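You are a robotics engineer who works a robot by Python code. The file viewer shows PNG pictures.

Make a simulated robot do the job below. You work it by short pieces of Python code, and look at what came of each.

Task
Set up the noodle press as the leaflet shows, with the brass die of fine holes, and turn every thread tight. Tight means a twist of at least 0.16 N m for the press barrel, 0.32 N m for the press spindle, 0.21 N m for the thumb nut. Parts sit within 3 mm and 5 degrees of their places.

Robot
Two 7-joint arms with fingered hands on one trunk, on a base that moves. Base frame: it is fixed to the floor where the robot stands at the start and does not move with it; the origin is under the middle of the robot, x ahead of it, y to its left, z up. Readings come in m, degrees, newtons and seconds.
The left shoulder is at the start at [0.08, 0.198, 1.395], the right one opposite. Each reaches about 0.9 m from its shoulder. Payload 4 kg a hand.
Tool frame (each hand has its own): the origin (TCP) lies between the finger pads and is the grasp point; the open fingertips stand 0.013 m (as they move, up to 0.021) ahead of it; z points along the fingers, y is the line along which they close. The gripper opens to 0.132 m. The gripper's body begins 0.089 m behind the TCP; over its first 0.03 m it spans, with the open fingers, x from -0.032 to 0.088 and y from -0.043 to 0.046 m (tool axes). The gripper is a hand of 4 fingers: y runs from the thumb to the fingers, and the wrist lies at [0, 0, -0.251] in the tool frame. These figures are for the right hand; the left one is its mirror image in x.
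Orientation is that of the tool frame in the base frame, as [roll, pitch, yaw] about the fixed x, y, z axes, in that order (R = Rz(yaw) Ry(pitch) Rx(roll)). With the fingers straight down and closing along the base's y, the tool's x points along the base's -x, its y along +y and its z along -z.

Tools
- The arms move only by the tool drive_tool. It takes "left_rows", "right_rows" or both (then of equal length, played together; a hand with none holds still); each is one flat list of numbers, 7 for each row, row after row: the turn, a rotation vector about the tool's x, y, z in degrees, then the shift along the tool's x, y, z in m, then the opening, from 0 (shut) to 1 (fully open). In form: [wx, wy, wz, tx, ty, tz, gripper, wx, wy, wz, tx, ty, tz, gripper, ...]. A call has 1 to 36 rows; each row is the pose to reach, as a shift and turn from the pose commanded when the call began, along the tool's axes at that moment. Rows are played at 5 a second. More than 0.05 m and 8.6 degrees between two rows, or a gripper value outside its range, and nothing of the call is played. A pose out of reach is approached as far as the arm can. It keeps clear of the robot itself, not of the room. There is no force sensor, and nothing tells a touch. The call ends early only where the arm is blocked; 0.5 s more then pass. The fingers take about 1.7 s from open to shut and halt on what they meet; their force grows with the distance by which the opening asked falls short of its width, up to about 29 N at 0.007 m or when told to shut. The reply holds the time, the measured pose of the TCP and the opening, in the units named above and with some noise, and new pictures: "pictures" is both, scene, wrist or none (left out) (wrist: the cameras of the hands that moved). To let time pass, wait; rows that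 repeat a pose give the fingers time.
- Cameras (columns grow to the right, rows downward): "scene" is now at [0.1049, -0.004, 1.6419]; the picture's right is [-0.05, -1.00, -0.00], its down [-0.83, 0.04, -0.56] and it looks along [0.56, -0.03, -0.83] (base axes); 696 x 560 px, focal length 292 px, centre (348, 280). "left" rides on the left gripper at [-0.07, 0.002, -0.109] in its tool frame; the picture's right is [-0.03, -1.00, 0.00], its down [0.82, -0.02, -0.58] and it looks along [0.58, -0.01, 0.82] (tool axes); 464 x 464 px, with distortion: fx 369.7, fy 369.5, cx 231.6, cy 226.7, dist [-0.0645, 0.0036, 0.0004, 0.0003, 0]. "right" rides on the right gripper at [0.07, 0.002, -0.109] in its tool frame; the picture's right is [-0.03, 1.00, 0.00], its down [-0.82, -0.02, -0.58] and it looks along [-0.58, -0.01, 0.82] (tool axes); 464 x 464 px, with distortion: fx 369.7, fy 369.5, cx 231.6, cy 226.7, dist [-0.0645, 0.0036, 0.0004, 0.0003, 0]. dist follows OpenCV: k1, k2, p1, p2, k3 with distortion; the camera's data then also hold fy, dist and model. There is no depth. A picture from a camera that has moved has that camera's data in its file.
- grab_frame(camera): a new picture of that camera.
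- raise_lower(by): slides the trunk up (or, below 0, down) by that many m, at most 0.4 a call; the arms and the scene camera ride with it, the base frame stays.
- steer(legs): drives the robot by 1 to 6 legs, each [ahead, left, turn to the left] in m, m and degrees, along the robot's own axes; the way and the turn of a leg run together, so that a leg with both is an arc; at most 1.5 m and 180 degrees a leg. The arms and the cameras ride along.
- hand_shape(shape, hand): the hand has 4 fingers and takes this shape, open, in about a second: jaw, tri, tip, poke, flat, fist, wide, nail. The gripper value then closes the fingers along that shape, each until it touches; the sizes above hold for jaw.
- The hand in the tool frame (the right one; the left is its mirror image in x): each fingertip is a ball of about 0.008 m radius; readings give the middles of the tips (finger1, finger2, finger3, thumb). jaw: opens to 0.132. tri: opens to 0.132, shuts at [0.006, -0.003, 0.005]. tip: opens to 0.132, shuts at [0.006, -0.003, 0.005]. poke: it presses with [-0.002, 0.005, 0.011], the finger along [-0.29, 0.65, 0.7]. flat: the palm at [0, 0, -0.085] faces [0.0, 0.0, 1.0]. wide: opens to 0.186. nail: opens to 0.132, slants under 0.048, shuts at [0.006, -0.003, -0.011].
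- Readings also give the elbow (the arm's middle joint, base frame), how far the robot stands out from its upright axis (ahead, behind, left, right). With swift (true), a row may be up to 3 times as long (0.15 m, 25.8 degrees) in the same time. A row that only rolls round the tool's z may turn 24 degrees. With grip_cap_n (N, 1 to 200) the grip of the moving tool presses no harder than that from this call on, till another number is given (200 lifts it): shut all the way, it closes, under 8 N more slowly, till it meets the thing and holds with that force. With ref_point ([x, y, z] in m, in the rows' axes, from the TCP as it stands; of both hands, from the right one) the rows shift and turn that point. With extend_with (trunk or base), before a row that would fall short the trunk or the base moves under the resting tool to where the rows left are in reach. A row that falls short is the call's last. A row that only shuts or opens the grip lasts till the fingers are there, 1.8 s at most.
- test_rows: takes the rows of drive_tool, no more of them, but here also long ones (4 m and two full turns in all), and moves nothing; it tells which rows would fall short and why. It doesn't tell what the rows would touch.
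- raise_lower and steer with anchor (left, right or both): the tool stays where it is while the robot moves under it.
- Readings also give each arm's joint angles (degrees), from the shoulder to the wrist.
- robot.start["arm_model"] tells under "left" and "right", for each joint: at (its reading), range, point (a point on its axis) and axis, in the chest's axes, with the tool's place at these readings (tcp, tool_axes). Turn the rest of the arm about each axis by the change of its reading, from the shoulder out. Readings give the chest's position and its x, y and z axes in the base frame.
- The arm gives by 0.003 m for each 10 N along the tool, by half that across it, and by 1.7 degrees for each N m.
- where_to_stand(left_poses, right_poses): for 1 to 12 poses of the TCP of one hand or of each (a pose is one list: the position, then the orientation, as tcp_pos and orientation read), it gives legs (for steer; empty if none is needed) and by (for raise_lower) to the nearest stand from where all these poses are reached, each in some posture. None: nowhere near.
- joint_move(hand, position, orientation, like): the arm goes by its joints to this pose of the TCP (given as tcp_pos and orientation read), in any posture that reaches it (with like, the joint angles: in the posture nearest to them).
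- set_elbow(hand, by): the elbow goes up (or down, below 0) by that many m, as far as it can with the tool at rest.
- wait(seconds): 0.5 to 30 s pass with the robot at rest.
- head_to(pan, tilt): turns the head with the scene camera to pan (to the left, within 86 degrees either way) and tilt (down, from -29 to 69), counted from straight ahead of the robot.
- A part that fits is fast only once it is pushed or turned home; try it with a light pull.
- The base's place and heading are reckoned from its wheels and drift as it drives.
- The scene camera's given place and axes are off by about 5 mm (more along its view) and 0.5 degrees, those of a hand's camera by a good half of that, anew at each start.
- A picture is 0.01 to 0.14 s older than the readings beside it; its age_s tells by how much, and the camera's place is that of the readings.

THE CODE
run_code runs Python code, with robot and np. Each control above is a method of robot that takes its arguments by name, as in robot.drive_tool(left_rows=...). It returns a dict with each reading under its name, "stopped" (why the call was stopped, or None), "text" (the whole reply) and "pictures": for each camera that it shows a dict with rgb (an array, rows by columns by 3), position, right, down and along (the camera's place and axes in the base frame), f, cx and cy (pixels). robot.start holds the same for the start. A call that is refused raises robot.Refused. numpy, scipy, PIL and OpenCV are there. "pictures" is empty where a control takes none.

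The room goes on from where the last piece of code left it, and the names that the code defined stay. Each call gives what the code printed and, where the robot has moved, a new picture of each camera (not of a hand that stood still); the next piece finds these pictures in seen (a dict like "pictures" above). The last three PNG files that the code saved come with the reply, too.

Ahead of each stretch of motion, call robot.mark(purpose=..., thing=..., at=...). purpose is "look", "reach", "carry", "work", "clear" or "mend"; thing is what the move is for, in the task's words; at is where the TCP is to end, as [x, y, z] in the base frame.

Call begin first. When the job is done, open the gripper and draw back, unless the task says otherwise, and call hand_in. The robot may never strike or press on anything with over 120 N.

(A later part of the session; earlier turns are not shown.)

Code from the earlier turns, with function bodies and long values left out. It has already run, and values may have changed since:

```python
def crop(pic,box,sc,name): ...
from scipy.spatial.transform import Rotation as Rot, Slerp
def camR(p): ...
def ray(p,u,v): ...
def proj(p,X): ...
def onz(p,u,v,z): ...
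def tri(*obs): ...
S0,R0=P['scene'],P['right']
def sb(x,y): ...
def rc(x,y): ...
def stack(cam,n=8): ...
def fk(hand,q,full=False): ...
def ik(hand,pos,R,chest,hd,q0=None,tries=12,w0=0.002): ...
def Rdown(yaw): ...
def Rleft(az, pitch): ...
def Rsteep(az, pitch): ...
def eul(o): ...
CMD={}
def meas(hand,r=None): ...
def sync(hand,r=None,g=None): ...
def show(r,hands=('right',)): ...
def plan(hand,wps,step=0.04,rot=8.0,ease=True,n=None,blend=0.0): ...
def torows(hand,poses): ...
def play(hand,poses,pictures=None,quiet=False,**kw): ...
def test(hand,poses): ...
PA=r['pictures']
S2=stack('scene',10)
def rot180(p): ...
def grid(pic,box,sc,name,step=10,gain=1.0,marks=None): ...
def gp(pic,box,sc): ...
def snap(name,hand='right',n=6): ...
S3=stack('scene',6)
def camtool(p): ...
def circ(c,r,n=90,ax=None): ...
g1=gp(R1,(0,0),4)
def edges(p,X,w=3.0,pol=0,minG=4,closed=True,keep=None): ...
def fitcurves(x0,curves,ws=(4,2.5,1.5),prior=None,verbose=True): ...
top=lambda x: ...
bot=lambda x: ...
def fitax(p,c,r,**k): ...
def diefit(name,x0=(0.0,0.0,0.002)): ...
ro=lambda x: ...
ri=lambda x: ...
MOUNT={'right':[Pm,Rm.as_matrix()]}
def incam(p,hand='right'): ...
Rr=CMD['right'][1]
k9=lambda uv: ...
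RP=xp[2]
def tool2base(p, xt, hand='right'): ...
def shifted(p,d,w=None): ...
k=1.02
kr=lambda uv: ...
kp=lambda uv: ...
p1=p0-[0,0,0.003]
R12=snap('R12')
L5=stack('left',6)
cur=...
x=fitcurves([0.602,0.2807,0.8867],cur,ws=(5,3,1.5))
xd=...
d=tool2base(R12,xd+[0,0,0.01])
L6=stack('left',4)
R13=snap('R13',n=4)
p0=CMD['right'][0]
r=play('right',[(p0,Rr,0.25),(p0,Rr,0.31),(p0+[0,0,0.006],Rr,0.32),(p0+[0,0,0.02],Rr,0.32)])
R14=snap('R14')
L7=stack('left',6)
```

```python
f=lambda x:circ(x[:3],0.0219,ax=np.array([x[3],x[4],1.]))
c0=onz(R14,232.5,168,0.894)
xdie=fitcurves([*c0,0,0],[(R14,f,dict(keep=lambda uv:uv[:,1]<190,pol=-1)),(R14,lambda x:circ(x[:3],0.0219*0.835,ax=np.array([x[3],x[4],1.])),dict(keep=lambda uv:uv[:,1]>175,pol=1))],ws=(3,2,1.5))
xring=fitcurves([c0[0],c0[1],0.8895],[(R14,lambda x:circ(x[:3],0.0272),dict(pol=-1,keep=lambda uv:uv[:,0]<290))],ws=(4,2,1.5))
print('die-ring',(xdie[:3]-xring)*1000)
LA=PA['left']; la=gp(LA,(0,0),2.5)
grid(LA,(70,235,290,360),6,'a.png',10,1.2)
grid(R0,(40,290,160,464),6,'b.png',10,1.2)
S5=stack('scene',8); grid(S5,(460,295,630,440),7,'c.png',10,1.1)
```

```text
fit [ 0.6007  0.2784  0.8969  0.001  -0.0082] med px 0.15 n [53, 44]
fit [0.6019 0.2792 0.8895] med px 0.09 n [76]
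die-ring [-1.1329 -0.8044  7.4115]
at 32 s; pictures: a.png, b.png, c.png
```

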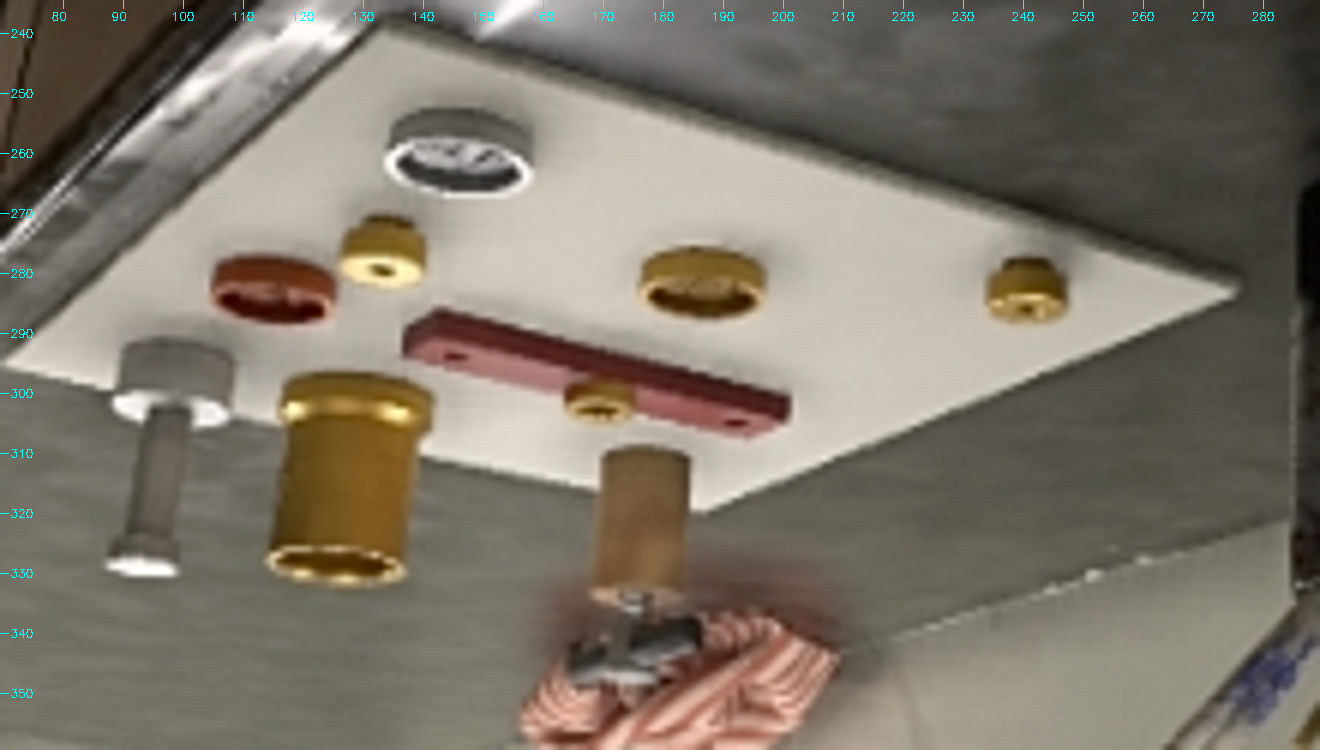

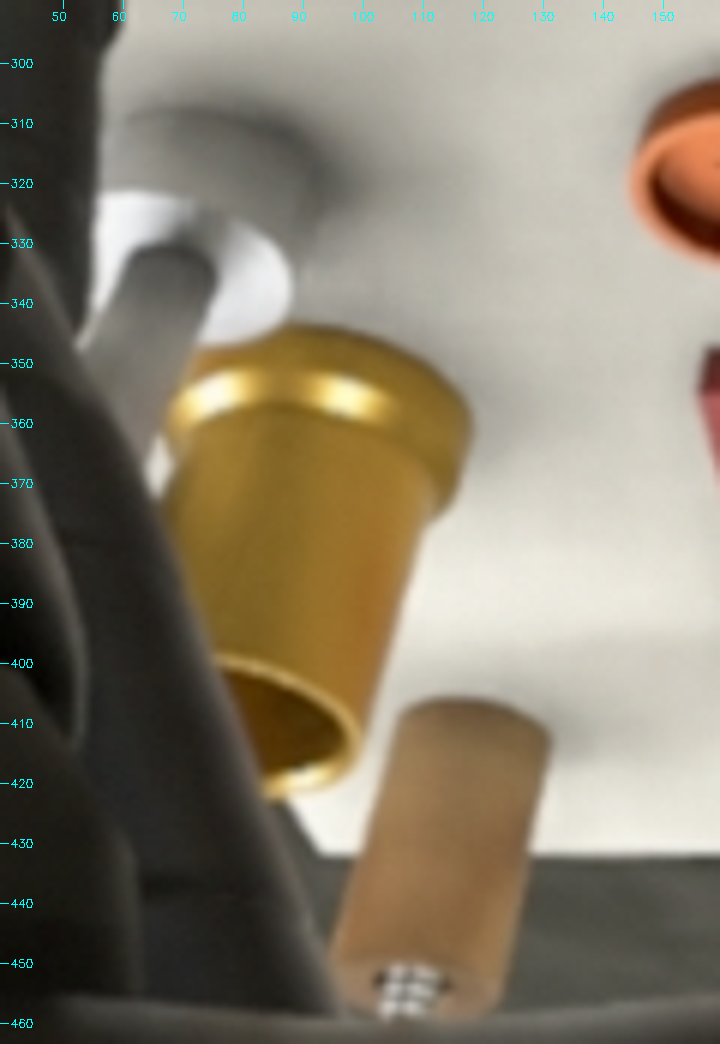

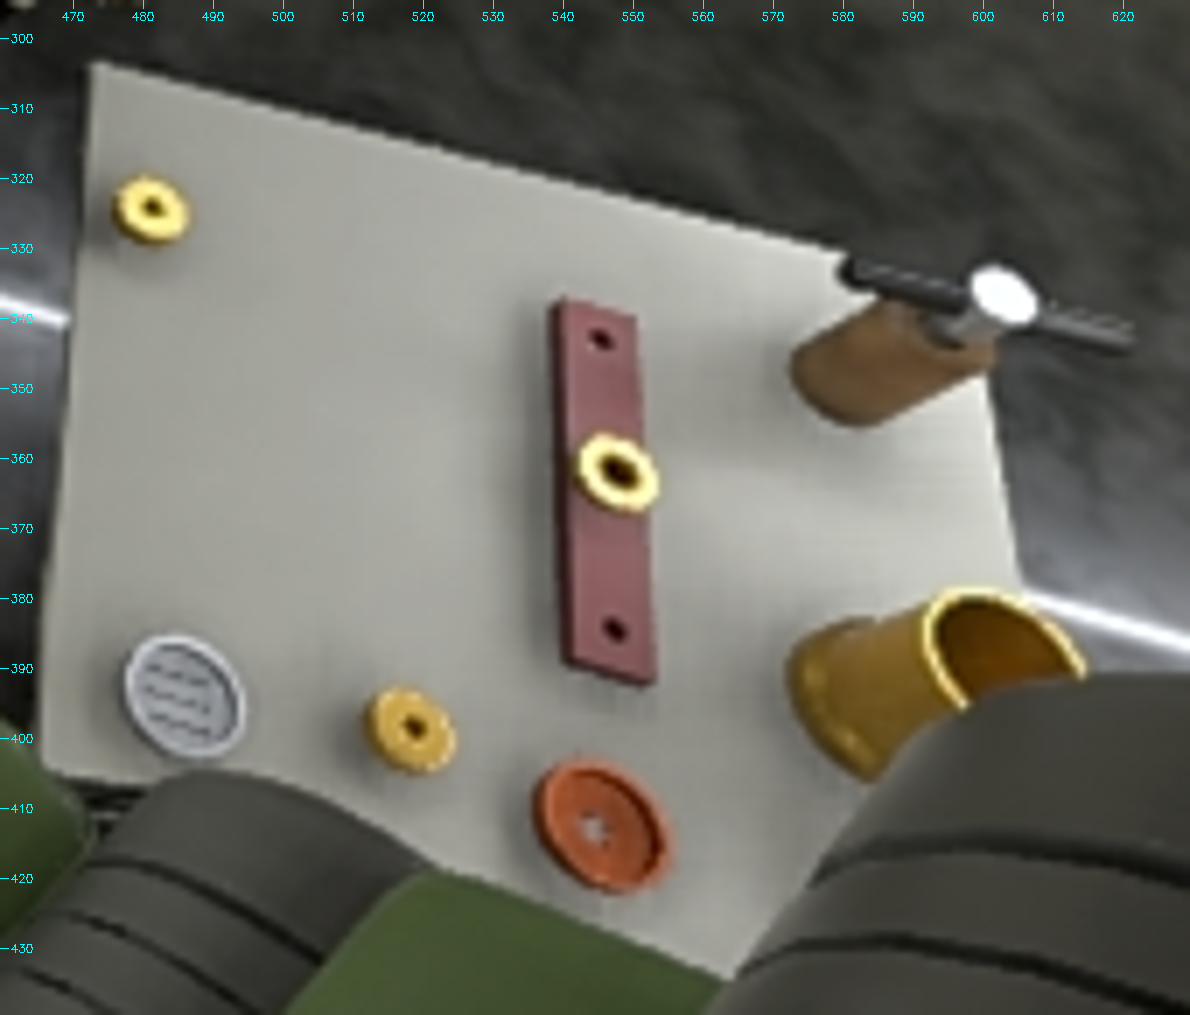

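```python
ZM=0.8185
s5=gp(S5,(460,295),7); la=gp(LA,(70,235),6); r0=gp(R0,(40,290),6); s2=gp(S2,(520,310),8); s3=gp(S3,(440,260),6)
print('die  ',onz(*s3(394,592),0.8285),onz(*rc(687,355),0.8285),onz(*la(704,297),0.8285))
print('nutA ',onz(*s5(152,207),0.835),onz(*rc(848,461),0.835),onz(*g1(409,954),0.835),onz(*la(1026,308),0.835))
print('nutB ',onz(*s5(414,726),0.835),onz(*rc(597,213),0.835),onz(*la(381,270),0.835))
for n,a,b,c in [('h1',(601,338),(458,461),(735,422)),('h2',(615,629),(419,309),(455,356))]:
    print(n,onz(*s5(*a),0.829),onz(*rc(*b),0.829),onz(*la(*c),0.829))
print('barrel top',tri(s2(682,641),la(336,565)),tri(sb(840,378),la(336,565)))
print('piston top',tri(sb(910,493),la(141,567)))
print('spindle top',tri(s5(1004,296),la(634,676)),tri(s5(1004,296),sb(770,128)))
print('holder top',tri(la(637,597),r0(412,985)))
```

```text
die   [ 0.7069 -0.2789  0.8285] [ 0.6961 -0.2802  0.8285] [ 0.7068 -0.2818  0.8285]
nutA  [ 0.7923 -0.2033  0.835 ] [ 0.7754 -0.2049  0.835 ] [ 0.7861 -0.2028  0.835 ] [ 0.7865 -0.2052  0.835 ]
nutB  [ 0.6047 -0.3154  0.835 ] [ 0.5946 -0.3149  0.835 ] [ 0.6034 -0.3159  0.835 ]
h1 [ 0.7965 -0.3894  0.829 ] [ 0.7808 -0.3859  0.829 ] [ 0.7922 -0.3896  0.829 ]
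h2 [ 0.6706 -0.3913  0.829 ] [ 0.6601 -0.3886  0.829 ] [ 0.6697 -0.3921  0.829 ]
barrel top (array([ 0.6775, -0.4928,  0.886 ]), [0.0004, 0.0004]) (array([ 0.6806, -0.4974,  0.8852]), [0.0007, 0.0007])
piston top (array([ 0.6046, -0.4988,  0.8989]), [0.0007, 0.0007])
spindle top (array([ 0.8165, -0.4932,  0.9092]), [0.0001, 0.0001]) (array([ 0.8127, -0.4901,  0.9165]), [0.002, 0.002])
holder top (array([ 0.8105, -0.4876,  0.8751]), [0.0029, 0.0029])
at 32 s; pictures: none, as the robot has not moved
```

```python
p0=CMD['right'][0]
pl=plan('right',[([p0[0],p0[1],1.0],None,0.32),([p0[0],p0[1]-0.005,1.04],None,0.32),((0.615,0.13,1.045),Rdown(220),0.36),((0.66,-0.07,1.0),Rdown(214),0.42),((0.672,-0.33,0.97),Rdown(208),0.48),((0.676,-0.493,0.935),Rdown(205),0.5)],step=0.04)
t=robot.test_rows(right_rows=torows('right',pl)); print(len(pl),t['text'])
if 'every row is in reach' in t['text']:
    robot.mark(purpose='reach',thing='press barrel',at=[0.676,-0.493,0.935])
    r=play('right',pl)
    B1=snap('B1'); L8=stack('left',8)
    grid(B1,(0,0,464,464),2.5,'a.png',20,1.1); grid(L8,(155,150,240,225),12,'b.png',10,1.4)
```

```text
25 every row is in reach
right fingertips at the last pose, as now bent (base frame): [[0.649, -0.475, 0.93], [0.681, -0.459, 0.93], [0.706, -0.513, 0.93], [0.673, -0.529, 0.929]]
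t 38.4 stopped None
  right [0.6773, -0.4939, 0.9359] [-179.7, -0.3, -154.6] w 0.0648 q [68.5, 6.3, 51.7, 41.3, 136.9, 123.2, -24.8]
  err mm [ 1.3 -0.9  0.9] deg [-0.4   0.14  0.4 ]
at 38 s; pictures: scene, right, a.png, b.png
```

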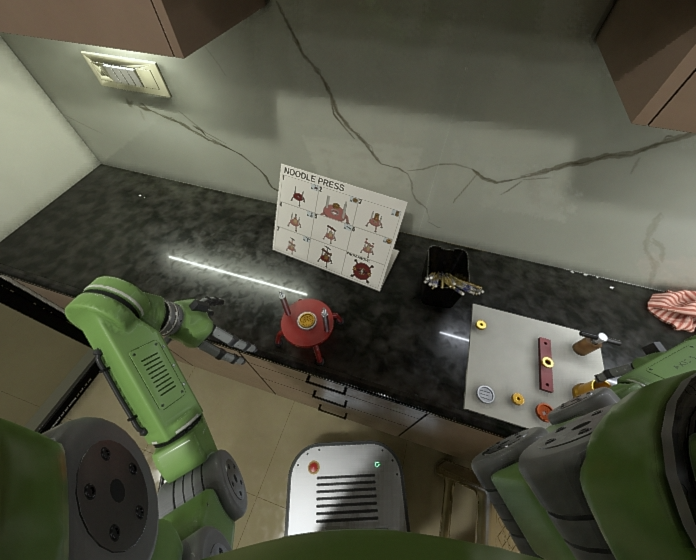

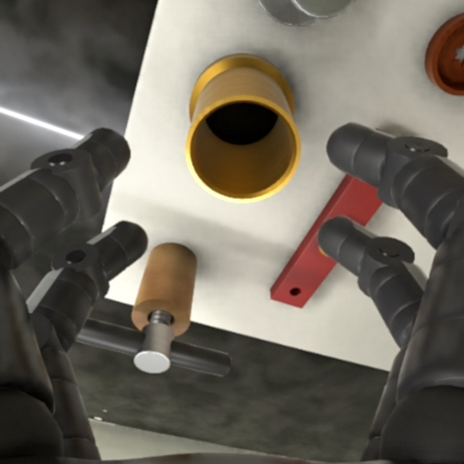

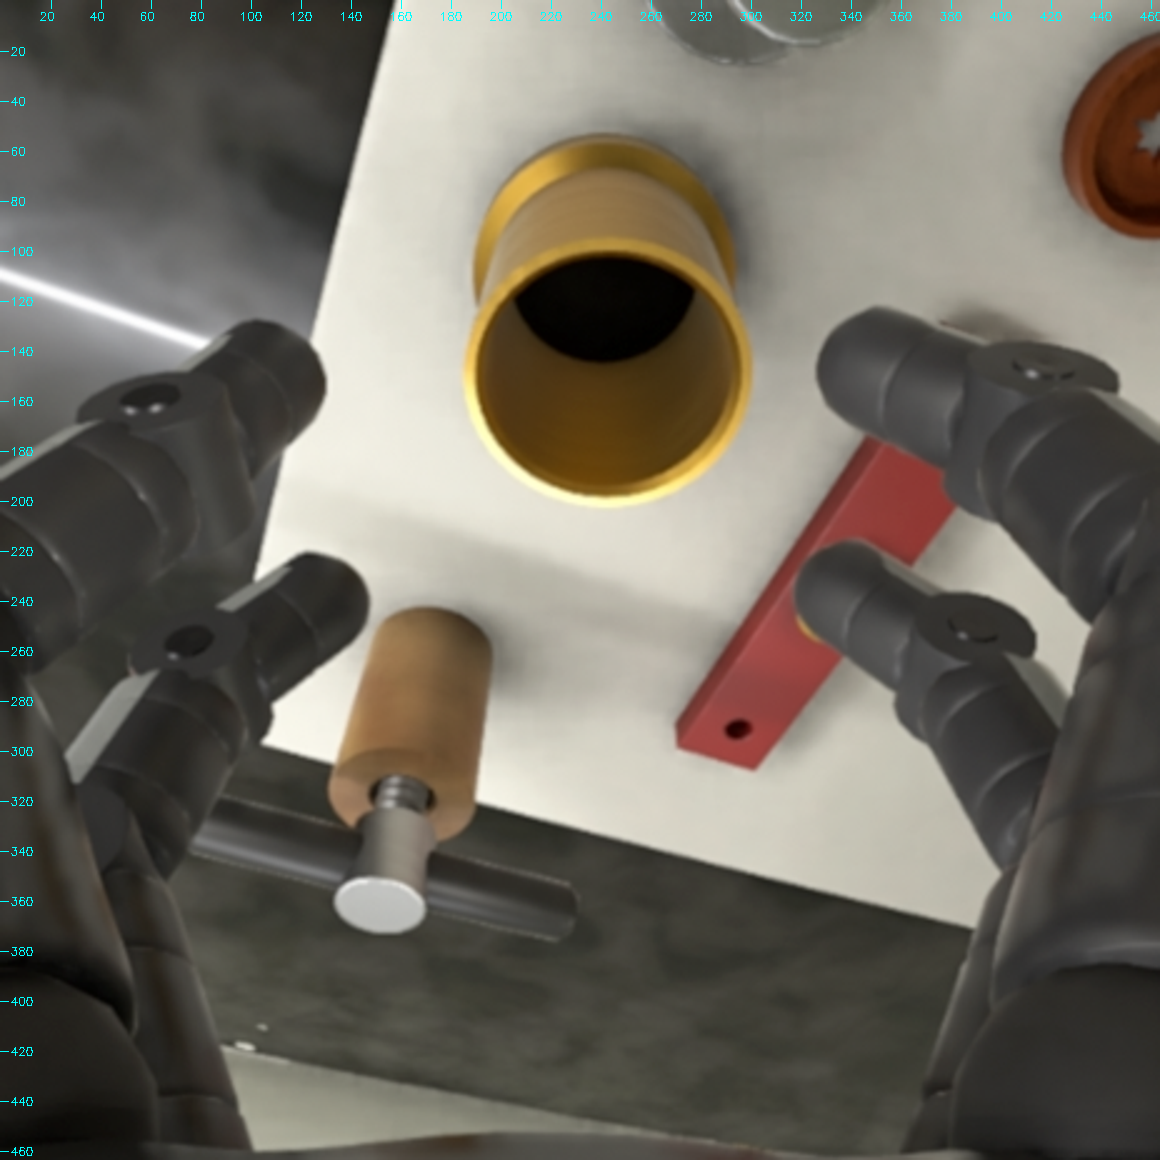

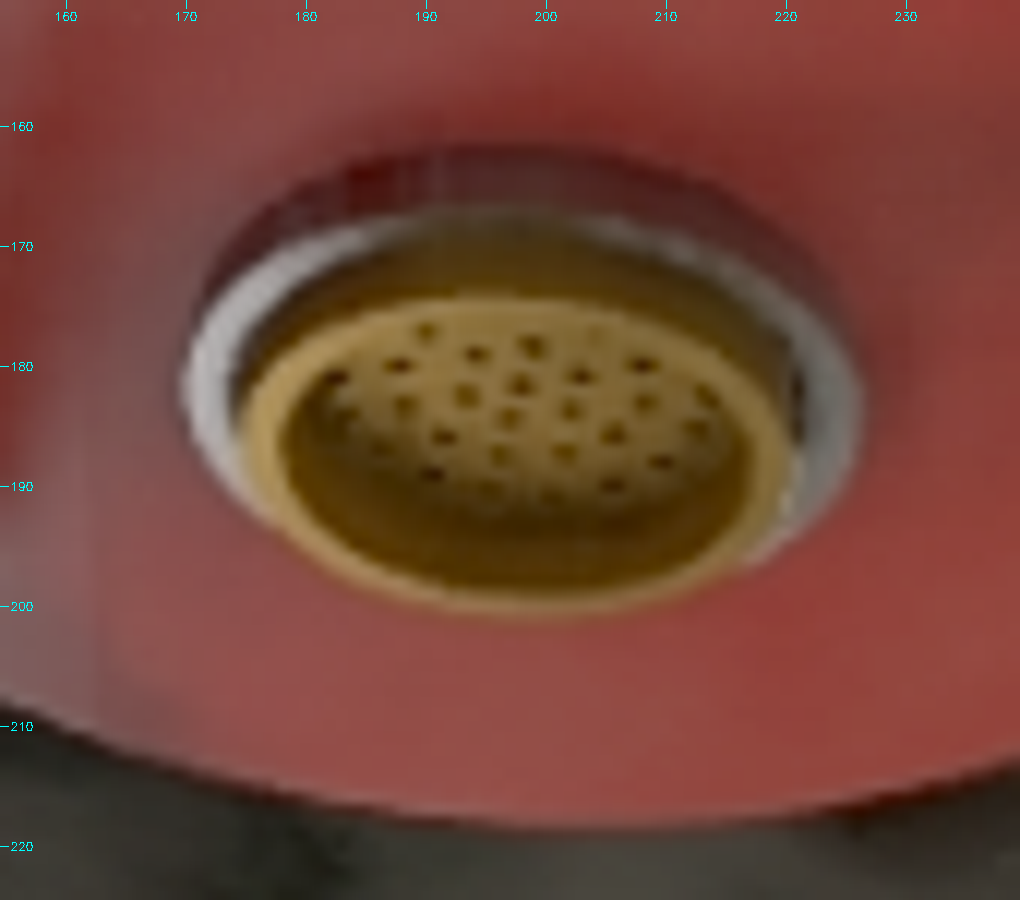

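```python
g=gp(B1,(0,0),2.5)
c=onz(*g(608,368),0.886); print(c)
cur=[(B1,lambda x:circ(x[:3],x[3]),dict()),(B1,lambda x:circ([x[0],x[1],ZM],x[4]),dict(keep=lambda uv:uv[:,1]<75)),(B1,lambda x:circ([x[0],x[1],ZM+0.011],x[4]),dict(keep=lambda uv:(uv[:,1]>90)&(uv[:,1]<112)))]
x=fitcurves([c[0],c[1],0.886,0.0245,0.030],cur,ws=(2,2,1.5))
BAR=x
xi=fitcurves([0.022],[(B1,lambda y:circ(x[:3],y[0]),dict(pol=1))],ws=(2,1.5))
grid(B1,(170,40,320,215),6,'a.png',10,1.1,np.vstack([proj(B1,cc[1](x)) for cc in cur]))
print('spindle top',tri(g(381,905),s5(1004,296)),tri(g(381,905),la(634,676)))
print('holder top',onz(*g(402,795),0.877), onz(*g(432,660),ZM))
print('h1',onz(*g(738,729),0.829))
```

```text
[ 0.6734 -0.4898  0.886 ]
fit [ 0.6749 -0.4889  0.8828  0.0246  0.0306] med px 0.24 n [65, 26, 12]
fit [0.0224] med px 0.46 n [24]
spindle top (array([ 0.8112, -0.4879,  0.9131]), [0.0025, 0.0025]) (array([ 0.812 , -0.4864,  0.9103]), [0.0005, 0.0005])
holder top [ 0.8098 -0.4872  0.877 ] [ 0.812  -0.4861  0.8185]
h1 [ 0.7901 -0.3875  0.829 ]
at 38 s; pictures: a.png
```

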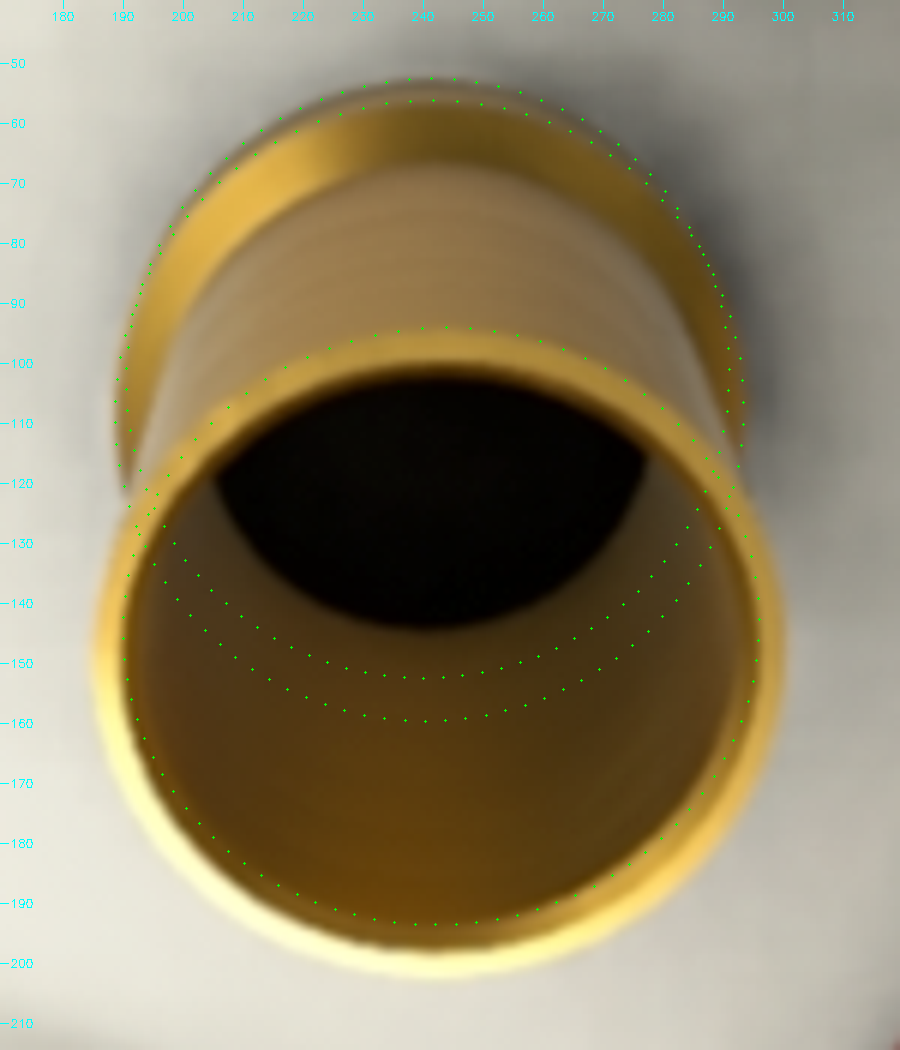

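```python
x=fitcurves([0.6745,-0.4889,0.887,0.0258,0.0306],cur,ws=(2,2,1.5)); BAR=x
xi=fitcurves([0.0235],[(B1,lambda y:circ(x[:3],y[0]),dict(pol=1))],ws=(2,1.5))
grid(B1,(170,40,320,215),6,'a.png',10,1.1,np.vstack([proj(B1,cc[1](x)) for cc in cur]))
```

```text
fit [ 0.6749 -0.4888  0.8859  0.0254  0.0306] med px 0.23 n [75, 24, 12]
fit [0.0231] med px 0.34 n [67]
at 38 s; pictures: a.png
```

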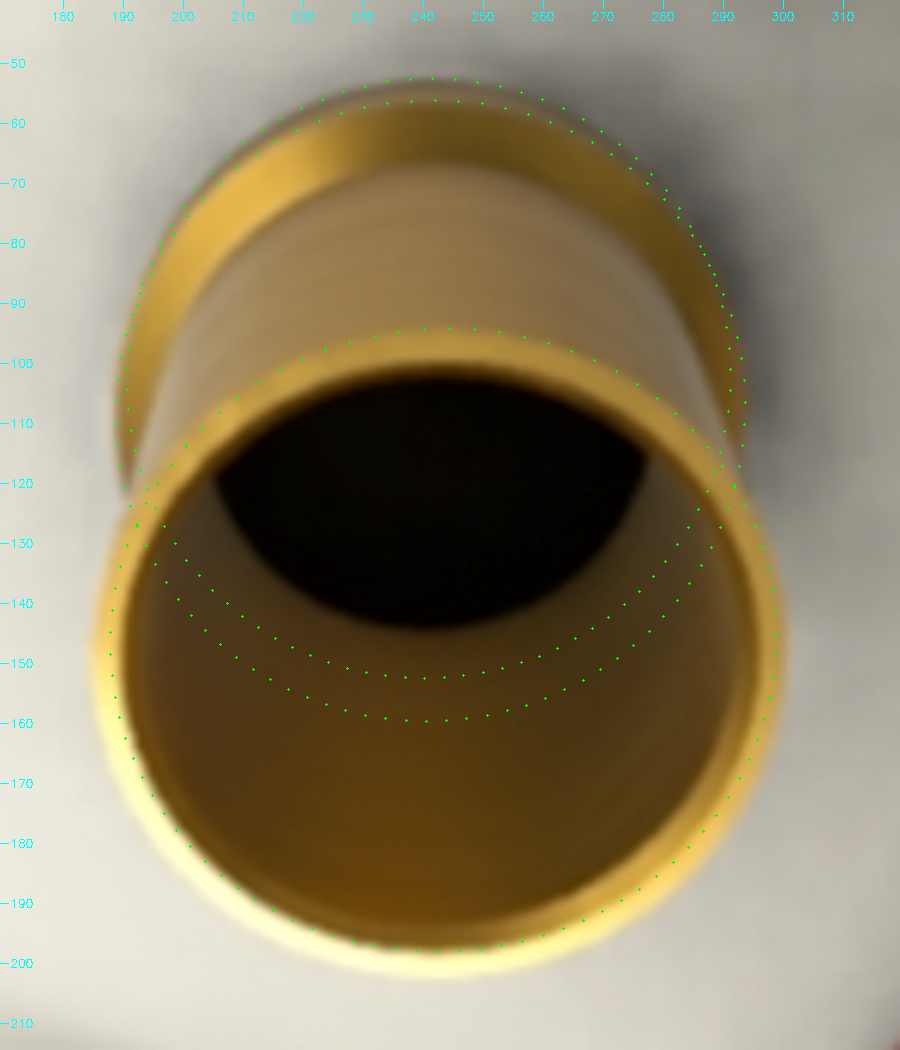

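```python
def circle_from(p,uvs,z):
    X=np.array([onz(p,u,v,z) for u,v in uvs]); A=np.c_[2*X[:,:2],np.ones(len(X))]; sol=np.linalg.lstsq(A,(X[:,:2]**2).sum(1),rcond=None)[0]
    return np.array([sol[0],sol[1],z,np.sqrt(sol[2]+sol[0]**2+sol[1]**2)])
for z in (0.884,0.888,0.892): print(circle_from(B1,[(184.7,150),(300.7,147),(243,94.3),(243,202.6)],z))
c=circle_from(B1,[(184.7,150),(300.7,147),(243,94.3),(243,202.6)],0.889)
x=fitcurves([*c,0.0306],cur,ws=(1.5,1.2)); BAR=x
grid(B1,(170,40,320,215),6,'a.png',10,1.1,np.vstack([proj(B1,cc[1](x)) for cc in cur]))
```

```text
[ 0.677  -0.4881  0.884   0.027 ]
[ 0.6754 -0.4889  0.888   0.0263]
[ 0.6738 -0.4897  0.892   0.0256]
fit [ 0.6751 -0.4891  0.8888  0.026   0.0306] med px 0.2 n [90, 26, 12]
at 38 s; pictures: a.png
```

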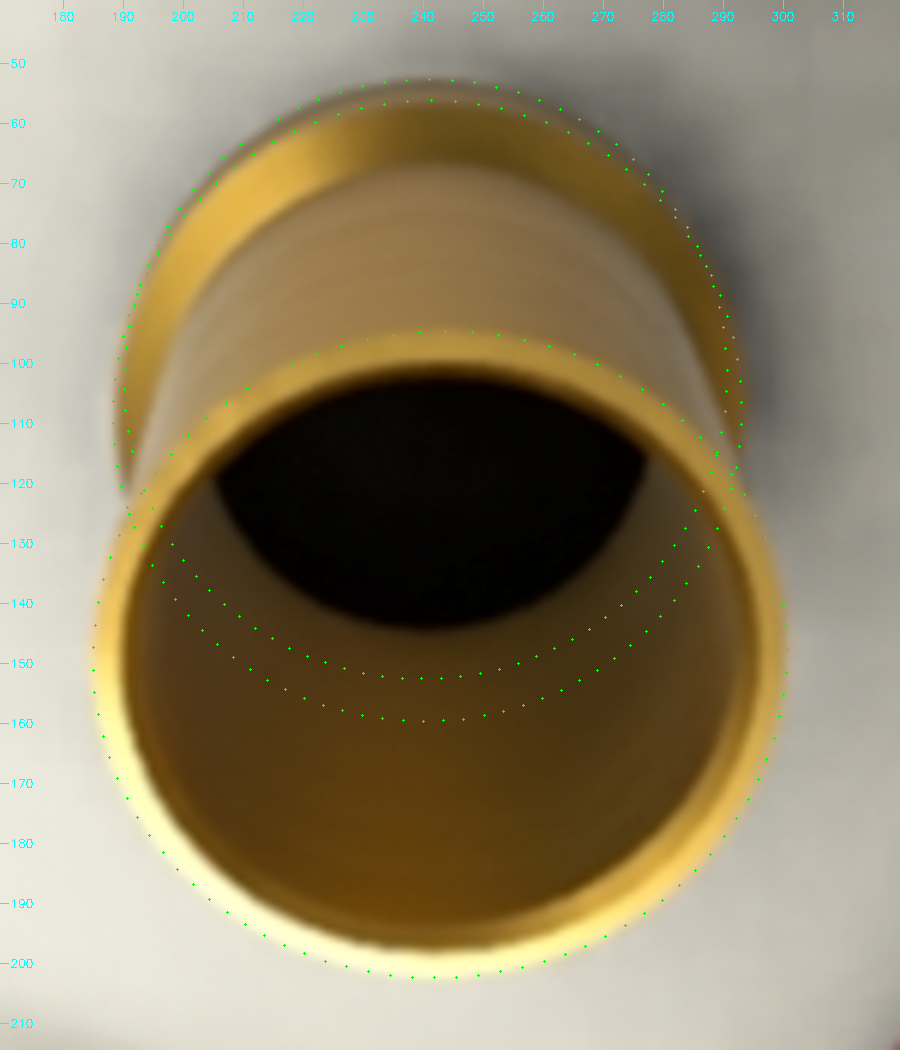

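```python
Rb=Rot.from_rotvec([0.2,-0.1,0],degrees=True).as_matrix()@CMD['right'][1]
pb=np.array([0.6751,-0.4891,0.884])-Rb@np.array([0.0004,0.0006,0])
robot.mark(purpose='reach',thing='press barrel',at=list(pb))
r=play('right',plan('right',[(pb+[0,0,0.022],Rb,0.46),(pb,Rb,0.43)],step=0.016))
B2=snap('B2')
x=fitcurves([0.6751,-0.4891,0.8888],[(B2,lambda x:circ(x[:3],0.026),dict())],ws=(2.5,1.5))
xt=fitcurves([0,0,-0.004],[(incam(B2),lambda x:circ(x[:3],0.026),dict())],ws=(2.5,1.5))
grid(B2,(100,70,370,300),4,'a.png',20,1.2,proj(B2,circ(x,0.026)))
```

```text
t 39.9 stopped None
  right [0.6774, -0.4927, 0.8847] [179.9, 0.1, -155.0] w 0.0569 q [68.5, 8.9, 42.9, 41.1, 142.7, 113.6, -18.9]
  err mm [ 1.6839 -3.2253  0.7002] deg [-0.07  0.05  0.  ]
fit [ 0.6748 -0.4895  0.8894] med px 0.11 n [90]
fit [-0.0003 -0.     -0.0034] med px 0.62 n [29]
at 40 s; pictures: scene, right, a.png
```

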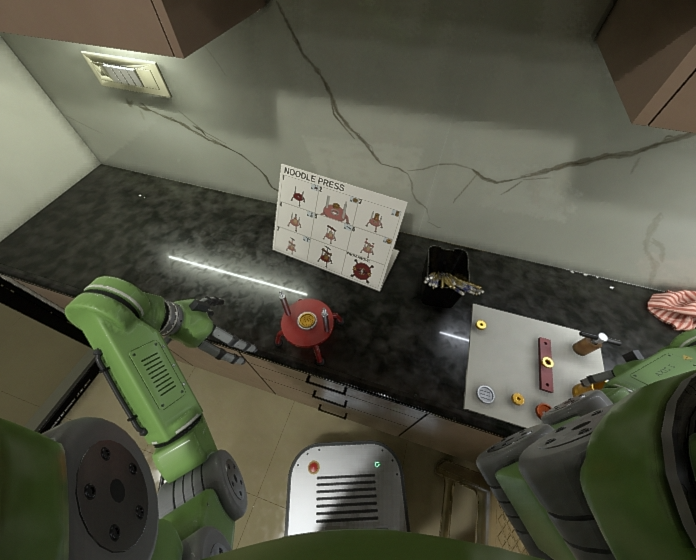

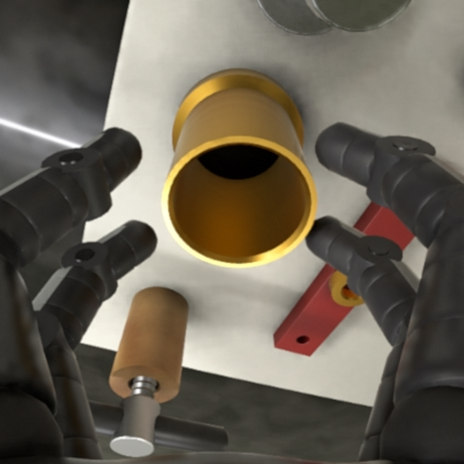

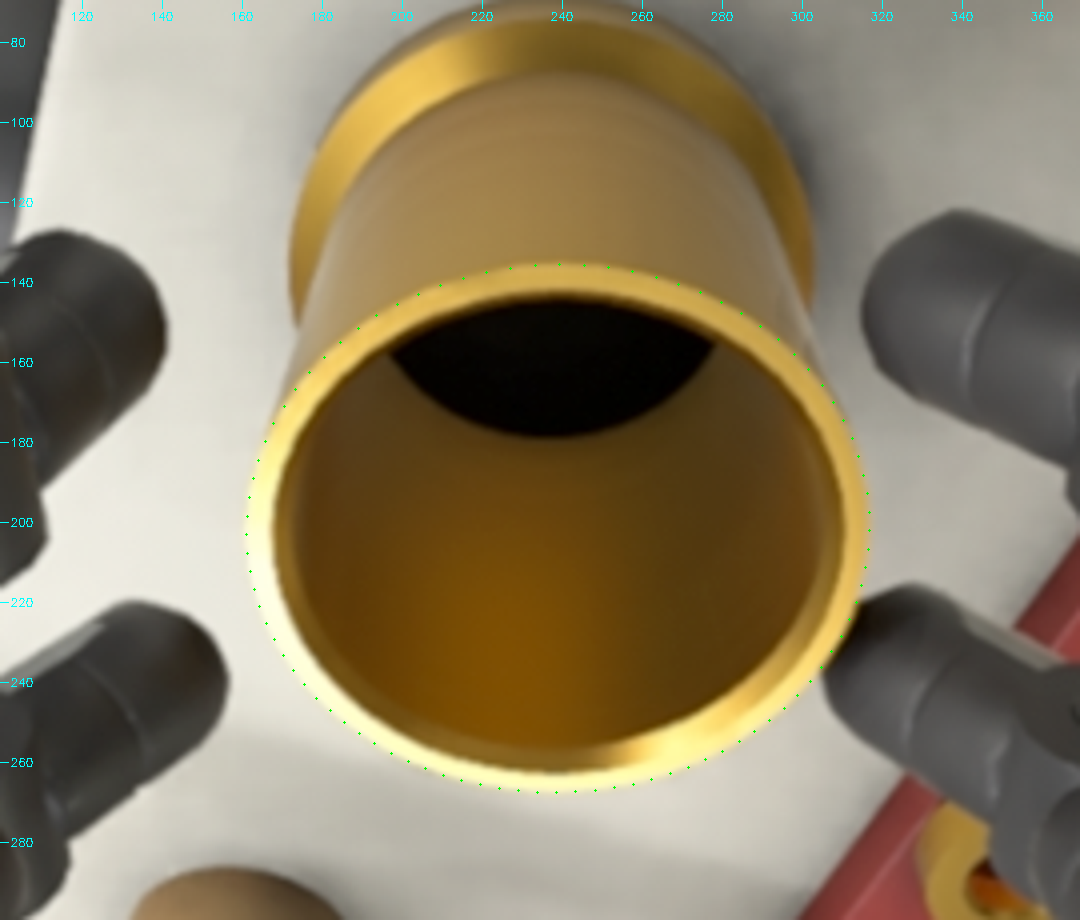

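```python
def base2tool(p,X,hand='right'):
    Rt=camR(p)@MOUNT[hand][1].T; return Rt.T@(np.array(X)-p['position'])+MOUNT[hand][0]
BIAS=np.array([0.0004,0.0006,0])
xt=base2tool(B2,x); print(xt)
d=Rb@((xt-BIAS)*[1,1,0]); print(d)
p0=CMD['right'][0]+d
robot.mark(purpose='reach',thing='press barrel',at=list(p0))
r=play('right',[(p0,Rb,0.39),(p0,Rb,0.36),(p0,Rb,0.0)],grip_cap_n=20)
print(r['right_fingertips'])
B3=snap('B3')
def barfit(p,x0,tilt=True,ws=(3,2,1.5)):
    q=incam(p)
    ax=lambda x:np.array([x[3],x[4],1.])/np.linalg.norm([x[3],x[4],1.])
    cur=[(q,lambda x:circ(x[:3],0.026,120,ax(x)),dict(keep=lambda uv:(abs(uv[:,0]-232)<30)|(abs(uv[:,1]-202)<14))),(q,lambda x:circ(x[:3]+ax(x)*0.0703,0.0306,120,ax(x)),dict(keep=lambda uv:uv[:,1]<90)),(q,lambda x:circ(x[:3]+ax(x)*0.0593,0.0306,120,ax(x)),dict(keep=lambda uv:(uv[:,1]>105)&(uv[:,1]<124)))]
    x=fitcurves(x0,cur,ws=ws)
    grid(p,(120,50,350,290),4.5,'a.png',20,1.2,np.vstack([proj(q,c[1](x)) for c in cur])); return x
xb=barfit(B3,[0.0004,0.0006,xt[2],0,0])
```

```text
[ 0.0019  0.0033 -0.004 ]
[-0.0026  0.0018  0.    ]
t 41.8 stopped None
  right [0.6742, -0.4891, 0.8832] [179.9, 0.1, -155.0] w 0.0357 q [68.6, 7.7, 43.6, 41.8, 142.5, 114.0, -19.2]
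  err mm [ 1.0394 -1.4546 -0.8017] deg [-0.07  0.05  0.  ]
[[0.0177, 0.0233, 0.0035], [-0.0175, 0.0278, 0.0051], [-0.0186, -0.027, 0.0052], [0.0198, -0.0219, 0.0044]]
fit [ 0.0007  0.0003 -0.0028 -0.022   0.0006] med px 0.19 n [31, 27, 13]
at 42 s; pictures: scene, right, a.png
```

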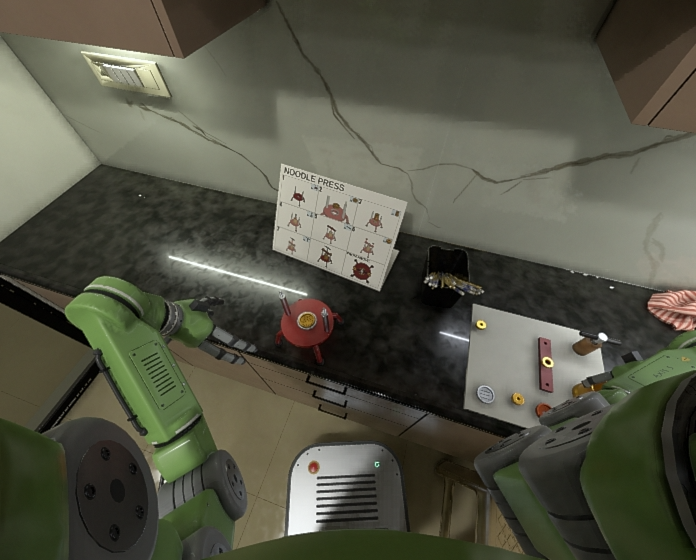

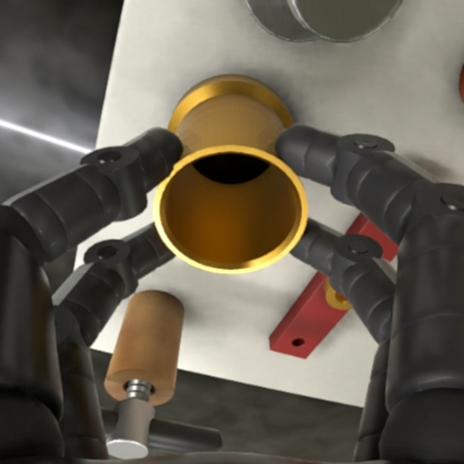

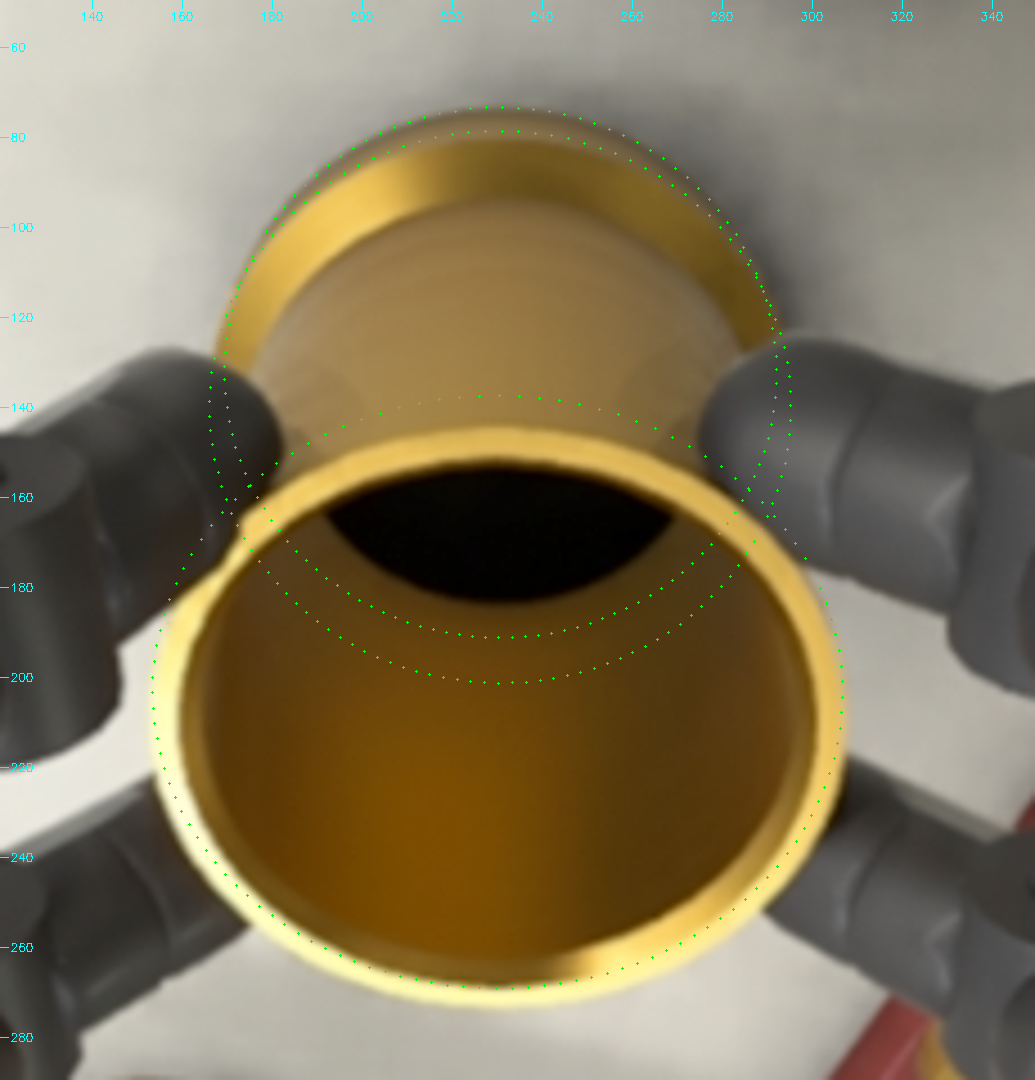

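```python
xb=barfit(B3,[-0.0013,0.0003,-0.004,0,0],ws=(2,1.5))
p0=CMD['right'][0]
robot.mark(purpose='carry',thing='press barrel',at=list(p0+[0,0,0.1]))
r=play('right',plan('right',[(p0+[0,0,0.02],None,0),(p0+[0,0.01,0.10],None,0)],step=0.025))
print(r['right_fingertips'])
B4=snap('B4'); xb=barfit(B4,xb,ws=(3,2,1.5))
```

```text
fit [-0.0007  0.0003 -0.0044  0.0045  0.0023] med px 0.11 n [48, 27, 12]
t 43.5 stopped None
  right [0.6738, -0.4786, 0.9849] [-180.0, 0.1, -155.0] w 0.0347 q [67.7, 1.7, 61.5, 43.0, 130.0, 134.6, -30.8]
  err mm [ 0.6394 -0.9546  0.8983] deg [-0.16  0.01 -0.  ]
[[0.0177, 0.0233, 0.0035], [-0.0179, 0.0273, 0.0055], [-0.0186, -0.027, 0.0052], [0.0198, -0.0212, 0.0038]]
fit [-0.0008  0.0003 -0.0046  0.0117  0.0036] med px 0.11 n [46, 28, 12]
at 43 s; pictures: scene, right, a.png
```

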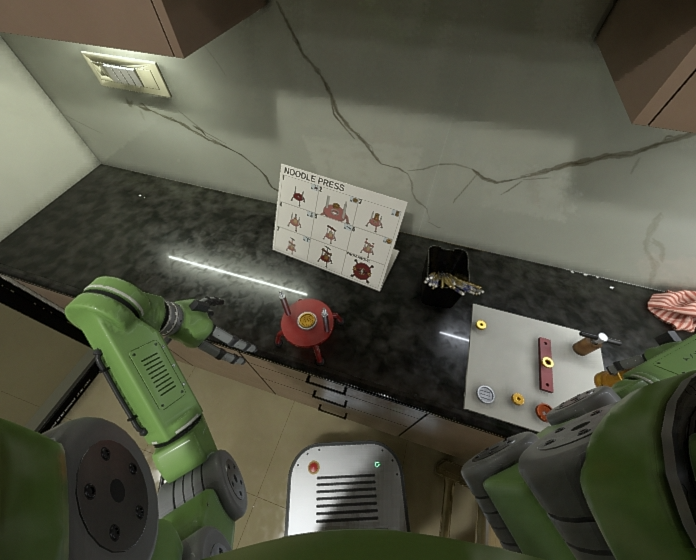

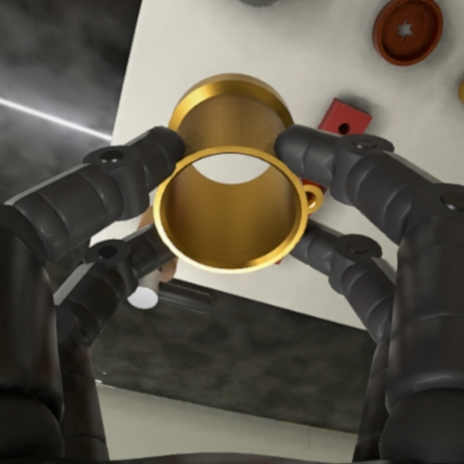

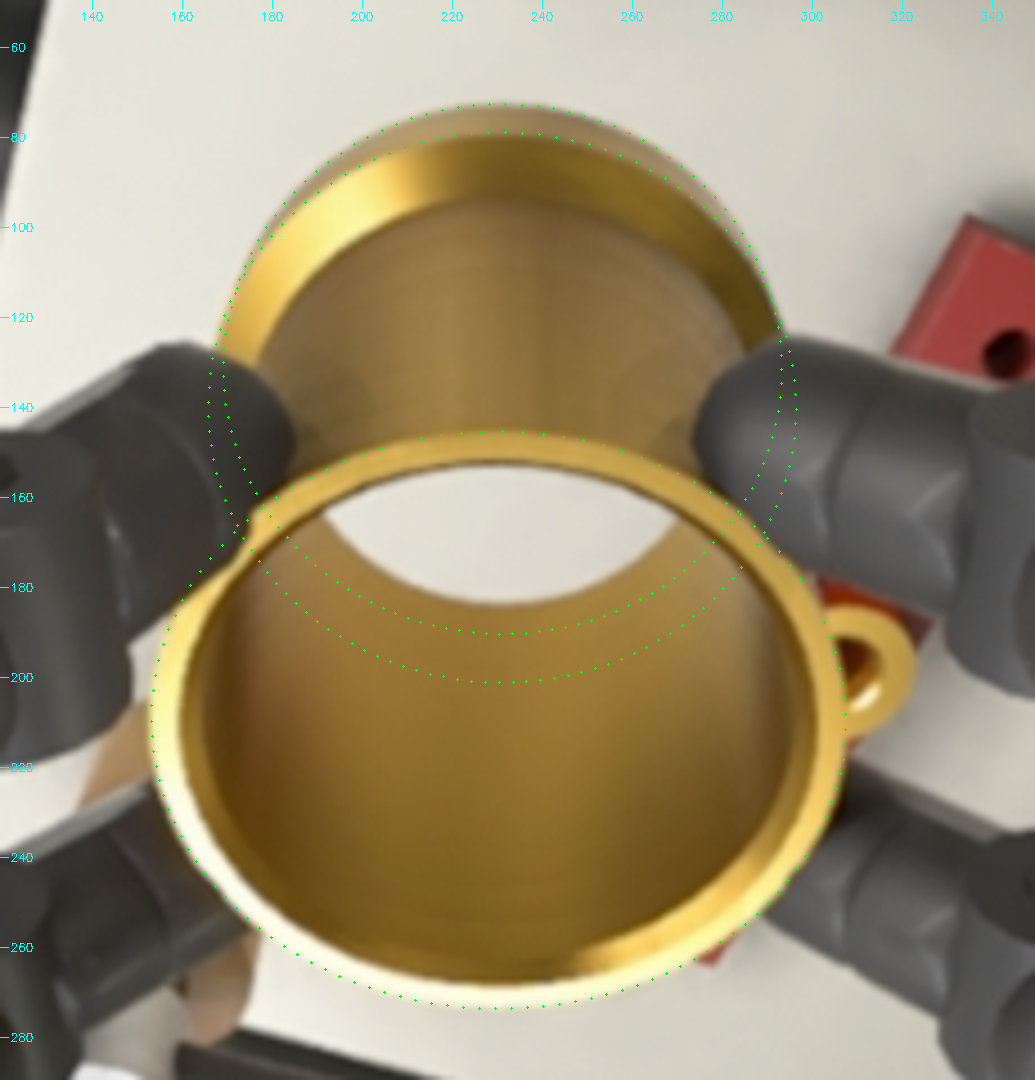

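```python
RING=np.array([0.6017,0.2792,0.8898])
Y0,Y1=311.4,221.4
pl=plan('right',[((0.672,-0.33,1.0),Rdown(222),0),((0.665,-0.08,1.025),Rdown(255),0),((0.675,0.15,1.04),Rdown(287),0),((0.662,0.255,1.04),Rdown(303),0),((0.612,0.279,1.038),Rdown(Y0),0),((0.6017,0.2792,1.02),Rdown(Y0),0),((0.6017,0.2792,0.985),Rdown(Y0),0)],step=0.033)
t=robot.test_rows(right_rows=torows('right',pl)); print(len(pl),t['text'])
for p,R,g_ in pl[-12:]: print(p,round(np.linalg.norm(p[:2]-[0.598,0.218]),3))
if 'every row is in reach' in t['text']:
    robot.mark(purpose='carry',thing='press barrel',at=[0.6017,0.2792,0.985])
    r=play('right',pl)
    B5=snap('B5'); L9=stack('left',8)
    xb=barfit(B5,xb,ws=(2,1.5))
    grid(L9,(110,110,290,330),5,'b.png',10,1.4)
```

```text
28 every row is in reach
right fingertips at the last pose, as now bent (base frame): [[0.596, 0.249, 0.98], [0.57, 0.274, 0.979], [0.61, 0.309, 0.979], [0.63, 0.278, 0.98]]
[0.6703 0.0392 1.0351] 0.193
[0.6723 0.071  1.0373] 0.165
[0.6739 0.1028 1.039 ] 0.138
[0.6749 0.1345 1.0399] 0.113
[0.6747 0.1671 1.04  ] 0.092
[0.6722 0.2028 1.04  ] 0.076
[0.6674 0.2355 1.04  ] 0.072
[0.6596 0.2586 1.04  ] 0.074
[0.628  0.2754 1.0391] 0.065
[0.6032 0.2792 1.0268] 0.061
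[0.6017 0.2792 1.    ] 0.061
[0.6017 0.2792 0.985 ] 0.061
t 50.2 stopped None
  right [0.6028, 0.2786, 0.9836] [-180.0, 0.0, -48.7] w 0.0343 q [-36.0, 6.6, 56.6, 42.0, 131.1, 132.8, -32.3]
  err mm [ 1.1 -0.6 -1.4] deg [ 0.  -0.  -0.1]
fit [-0.001  -0.0002 -0.0042  0.006   0.0053] med px 0.19 n [46, 27, 13]
at 50 s; pictures: scene, right, a.png, b.png
```

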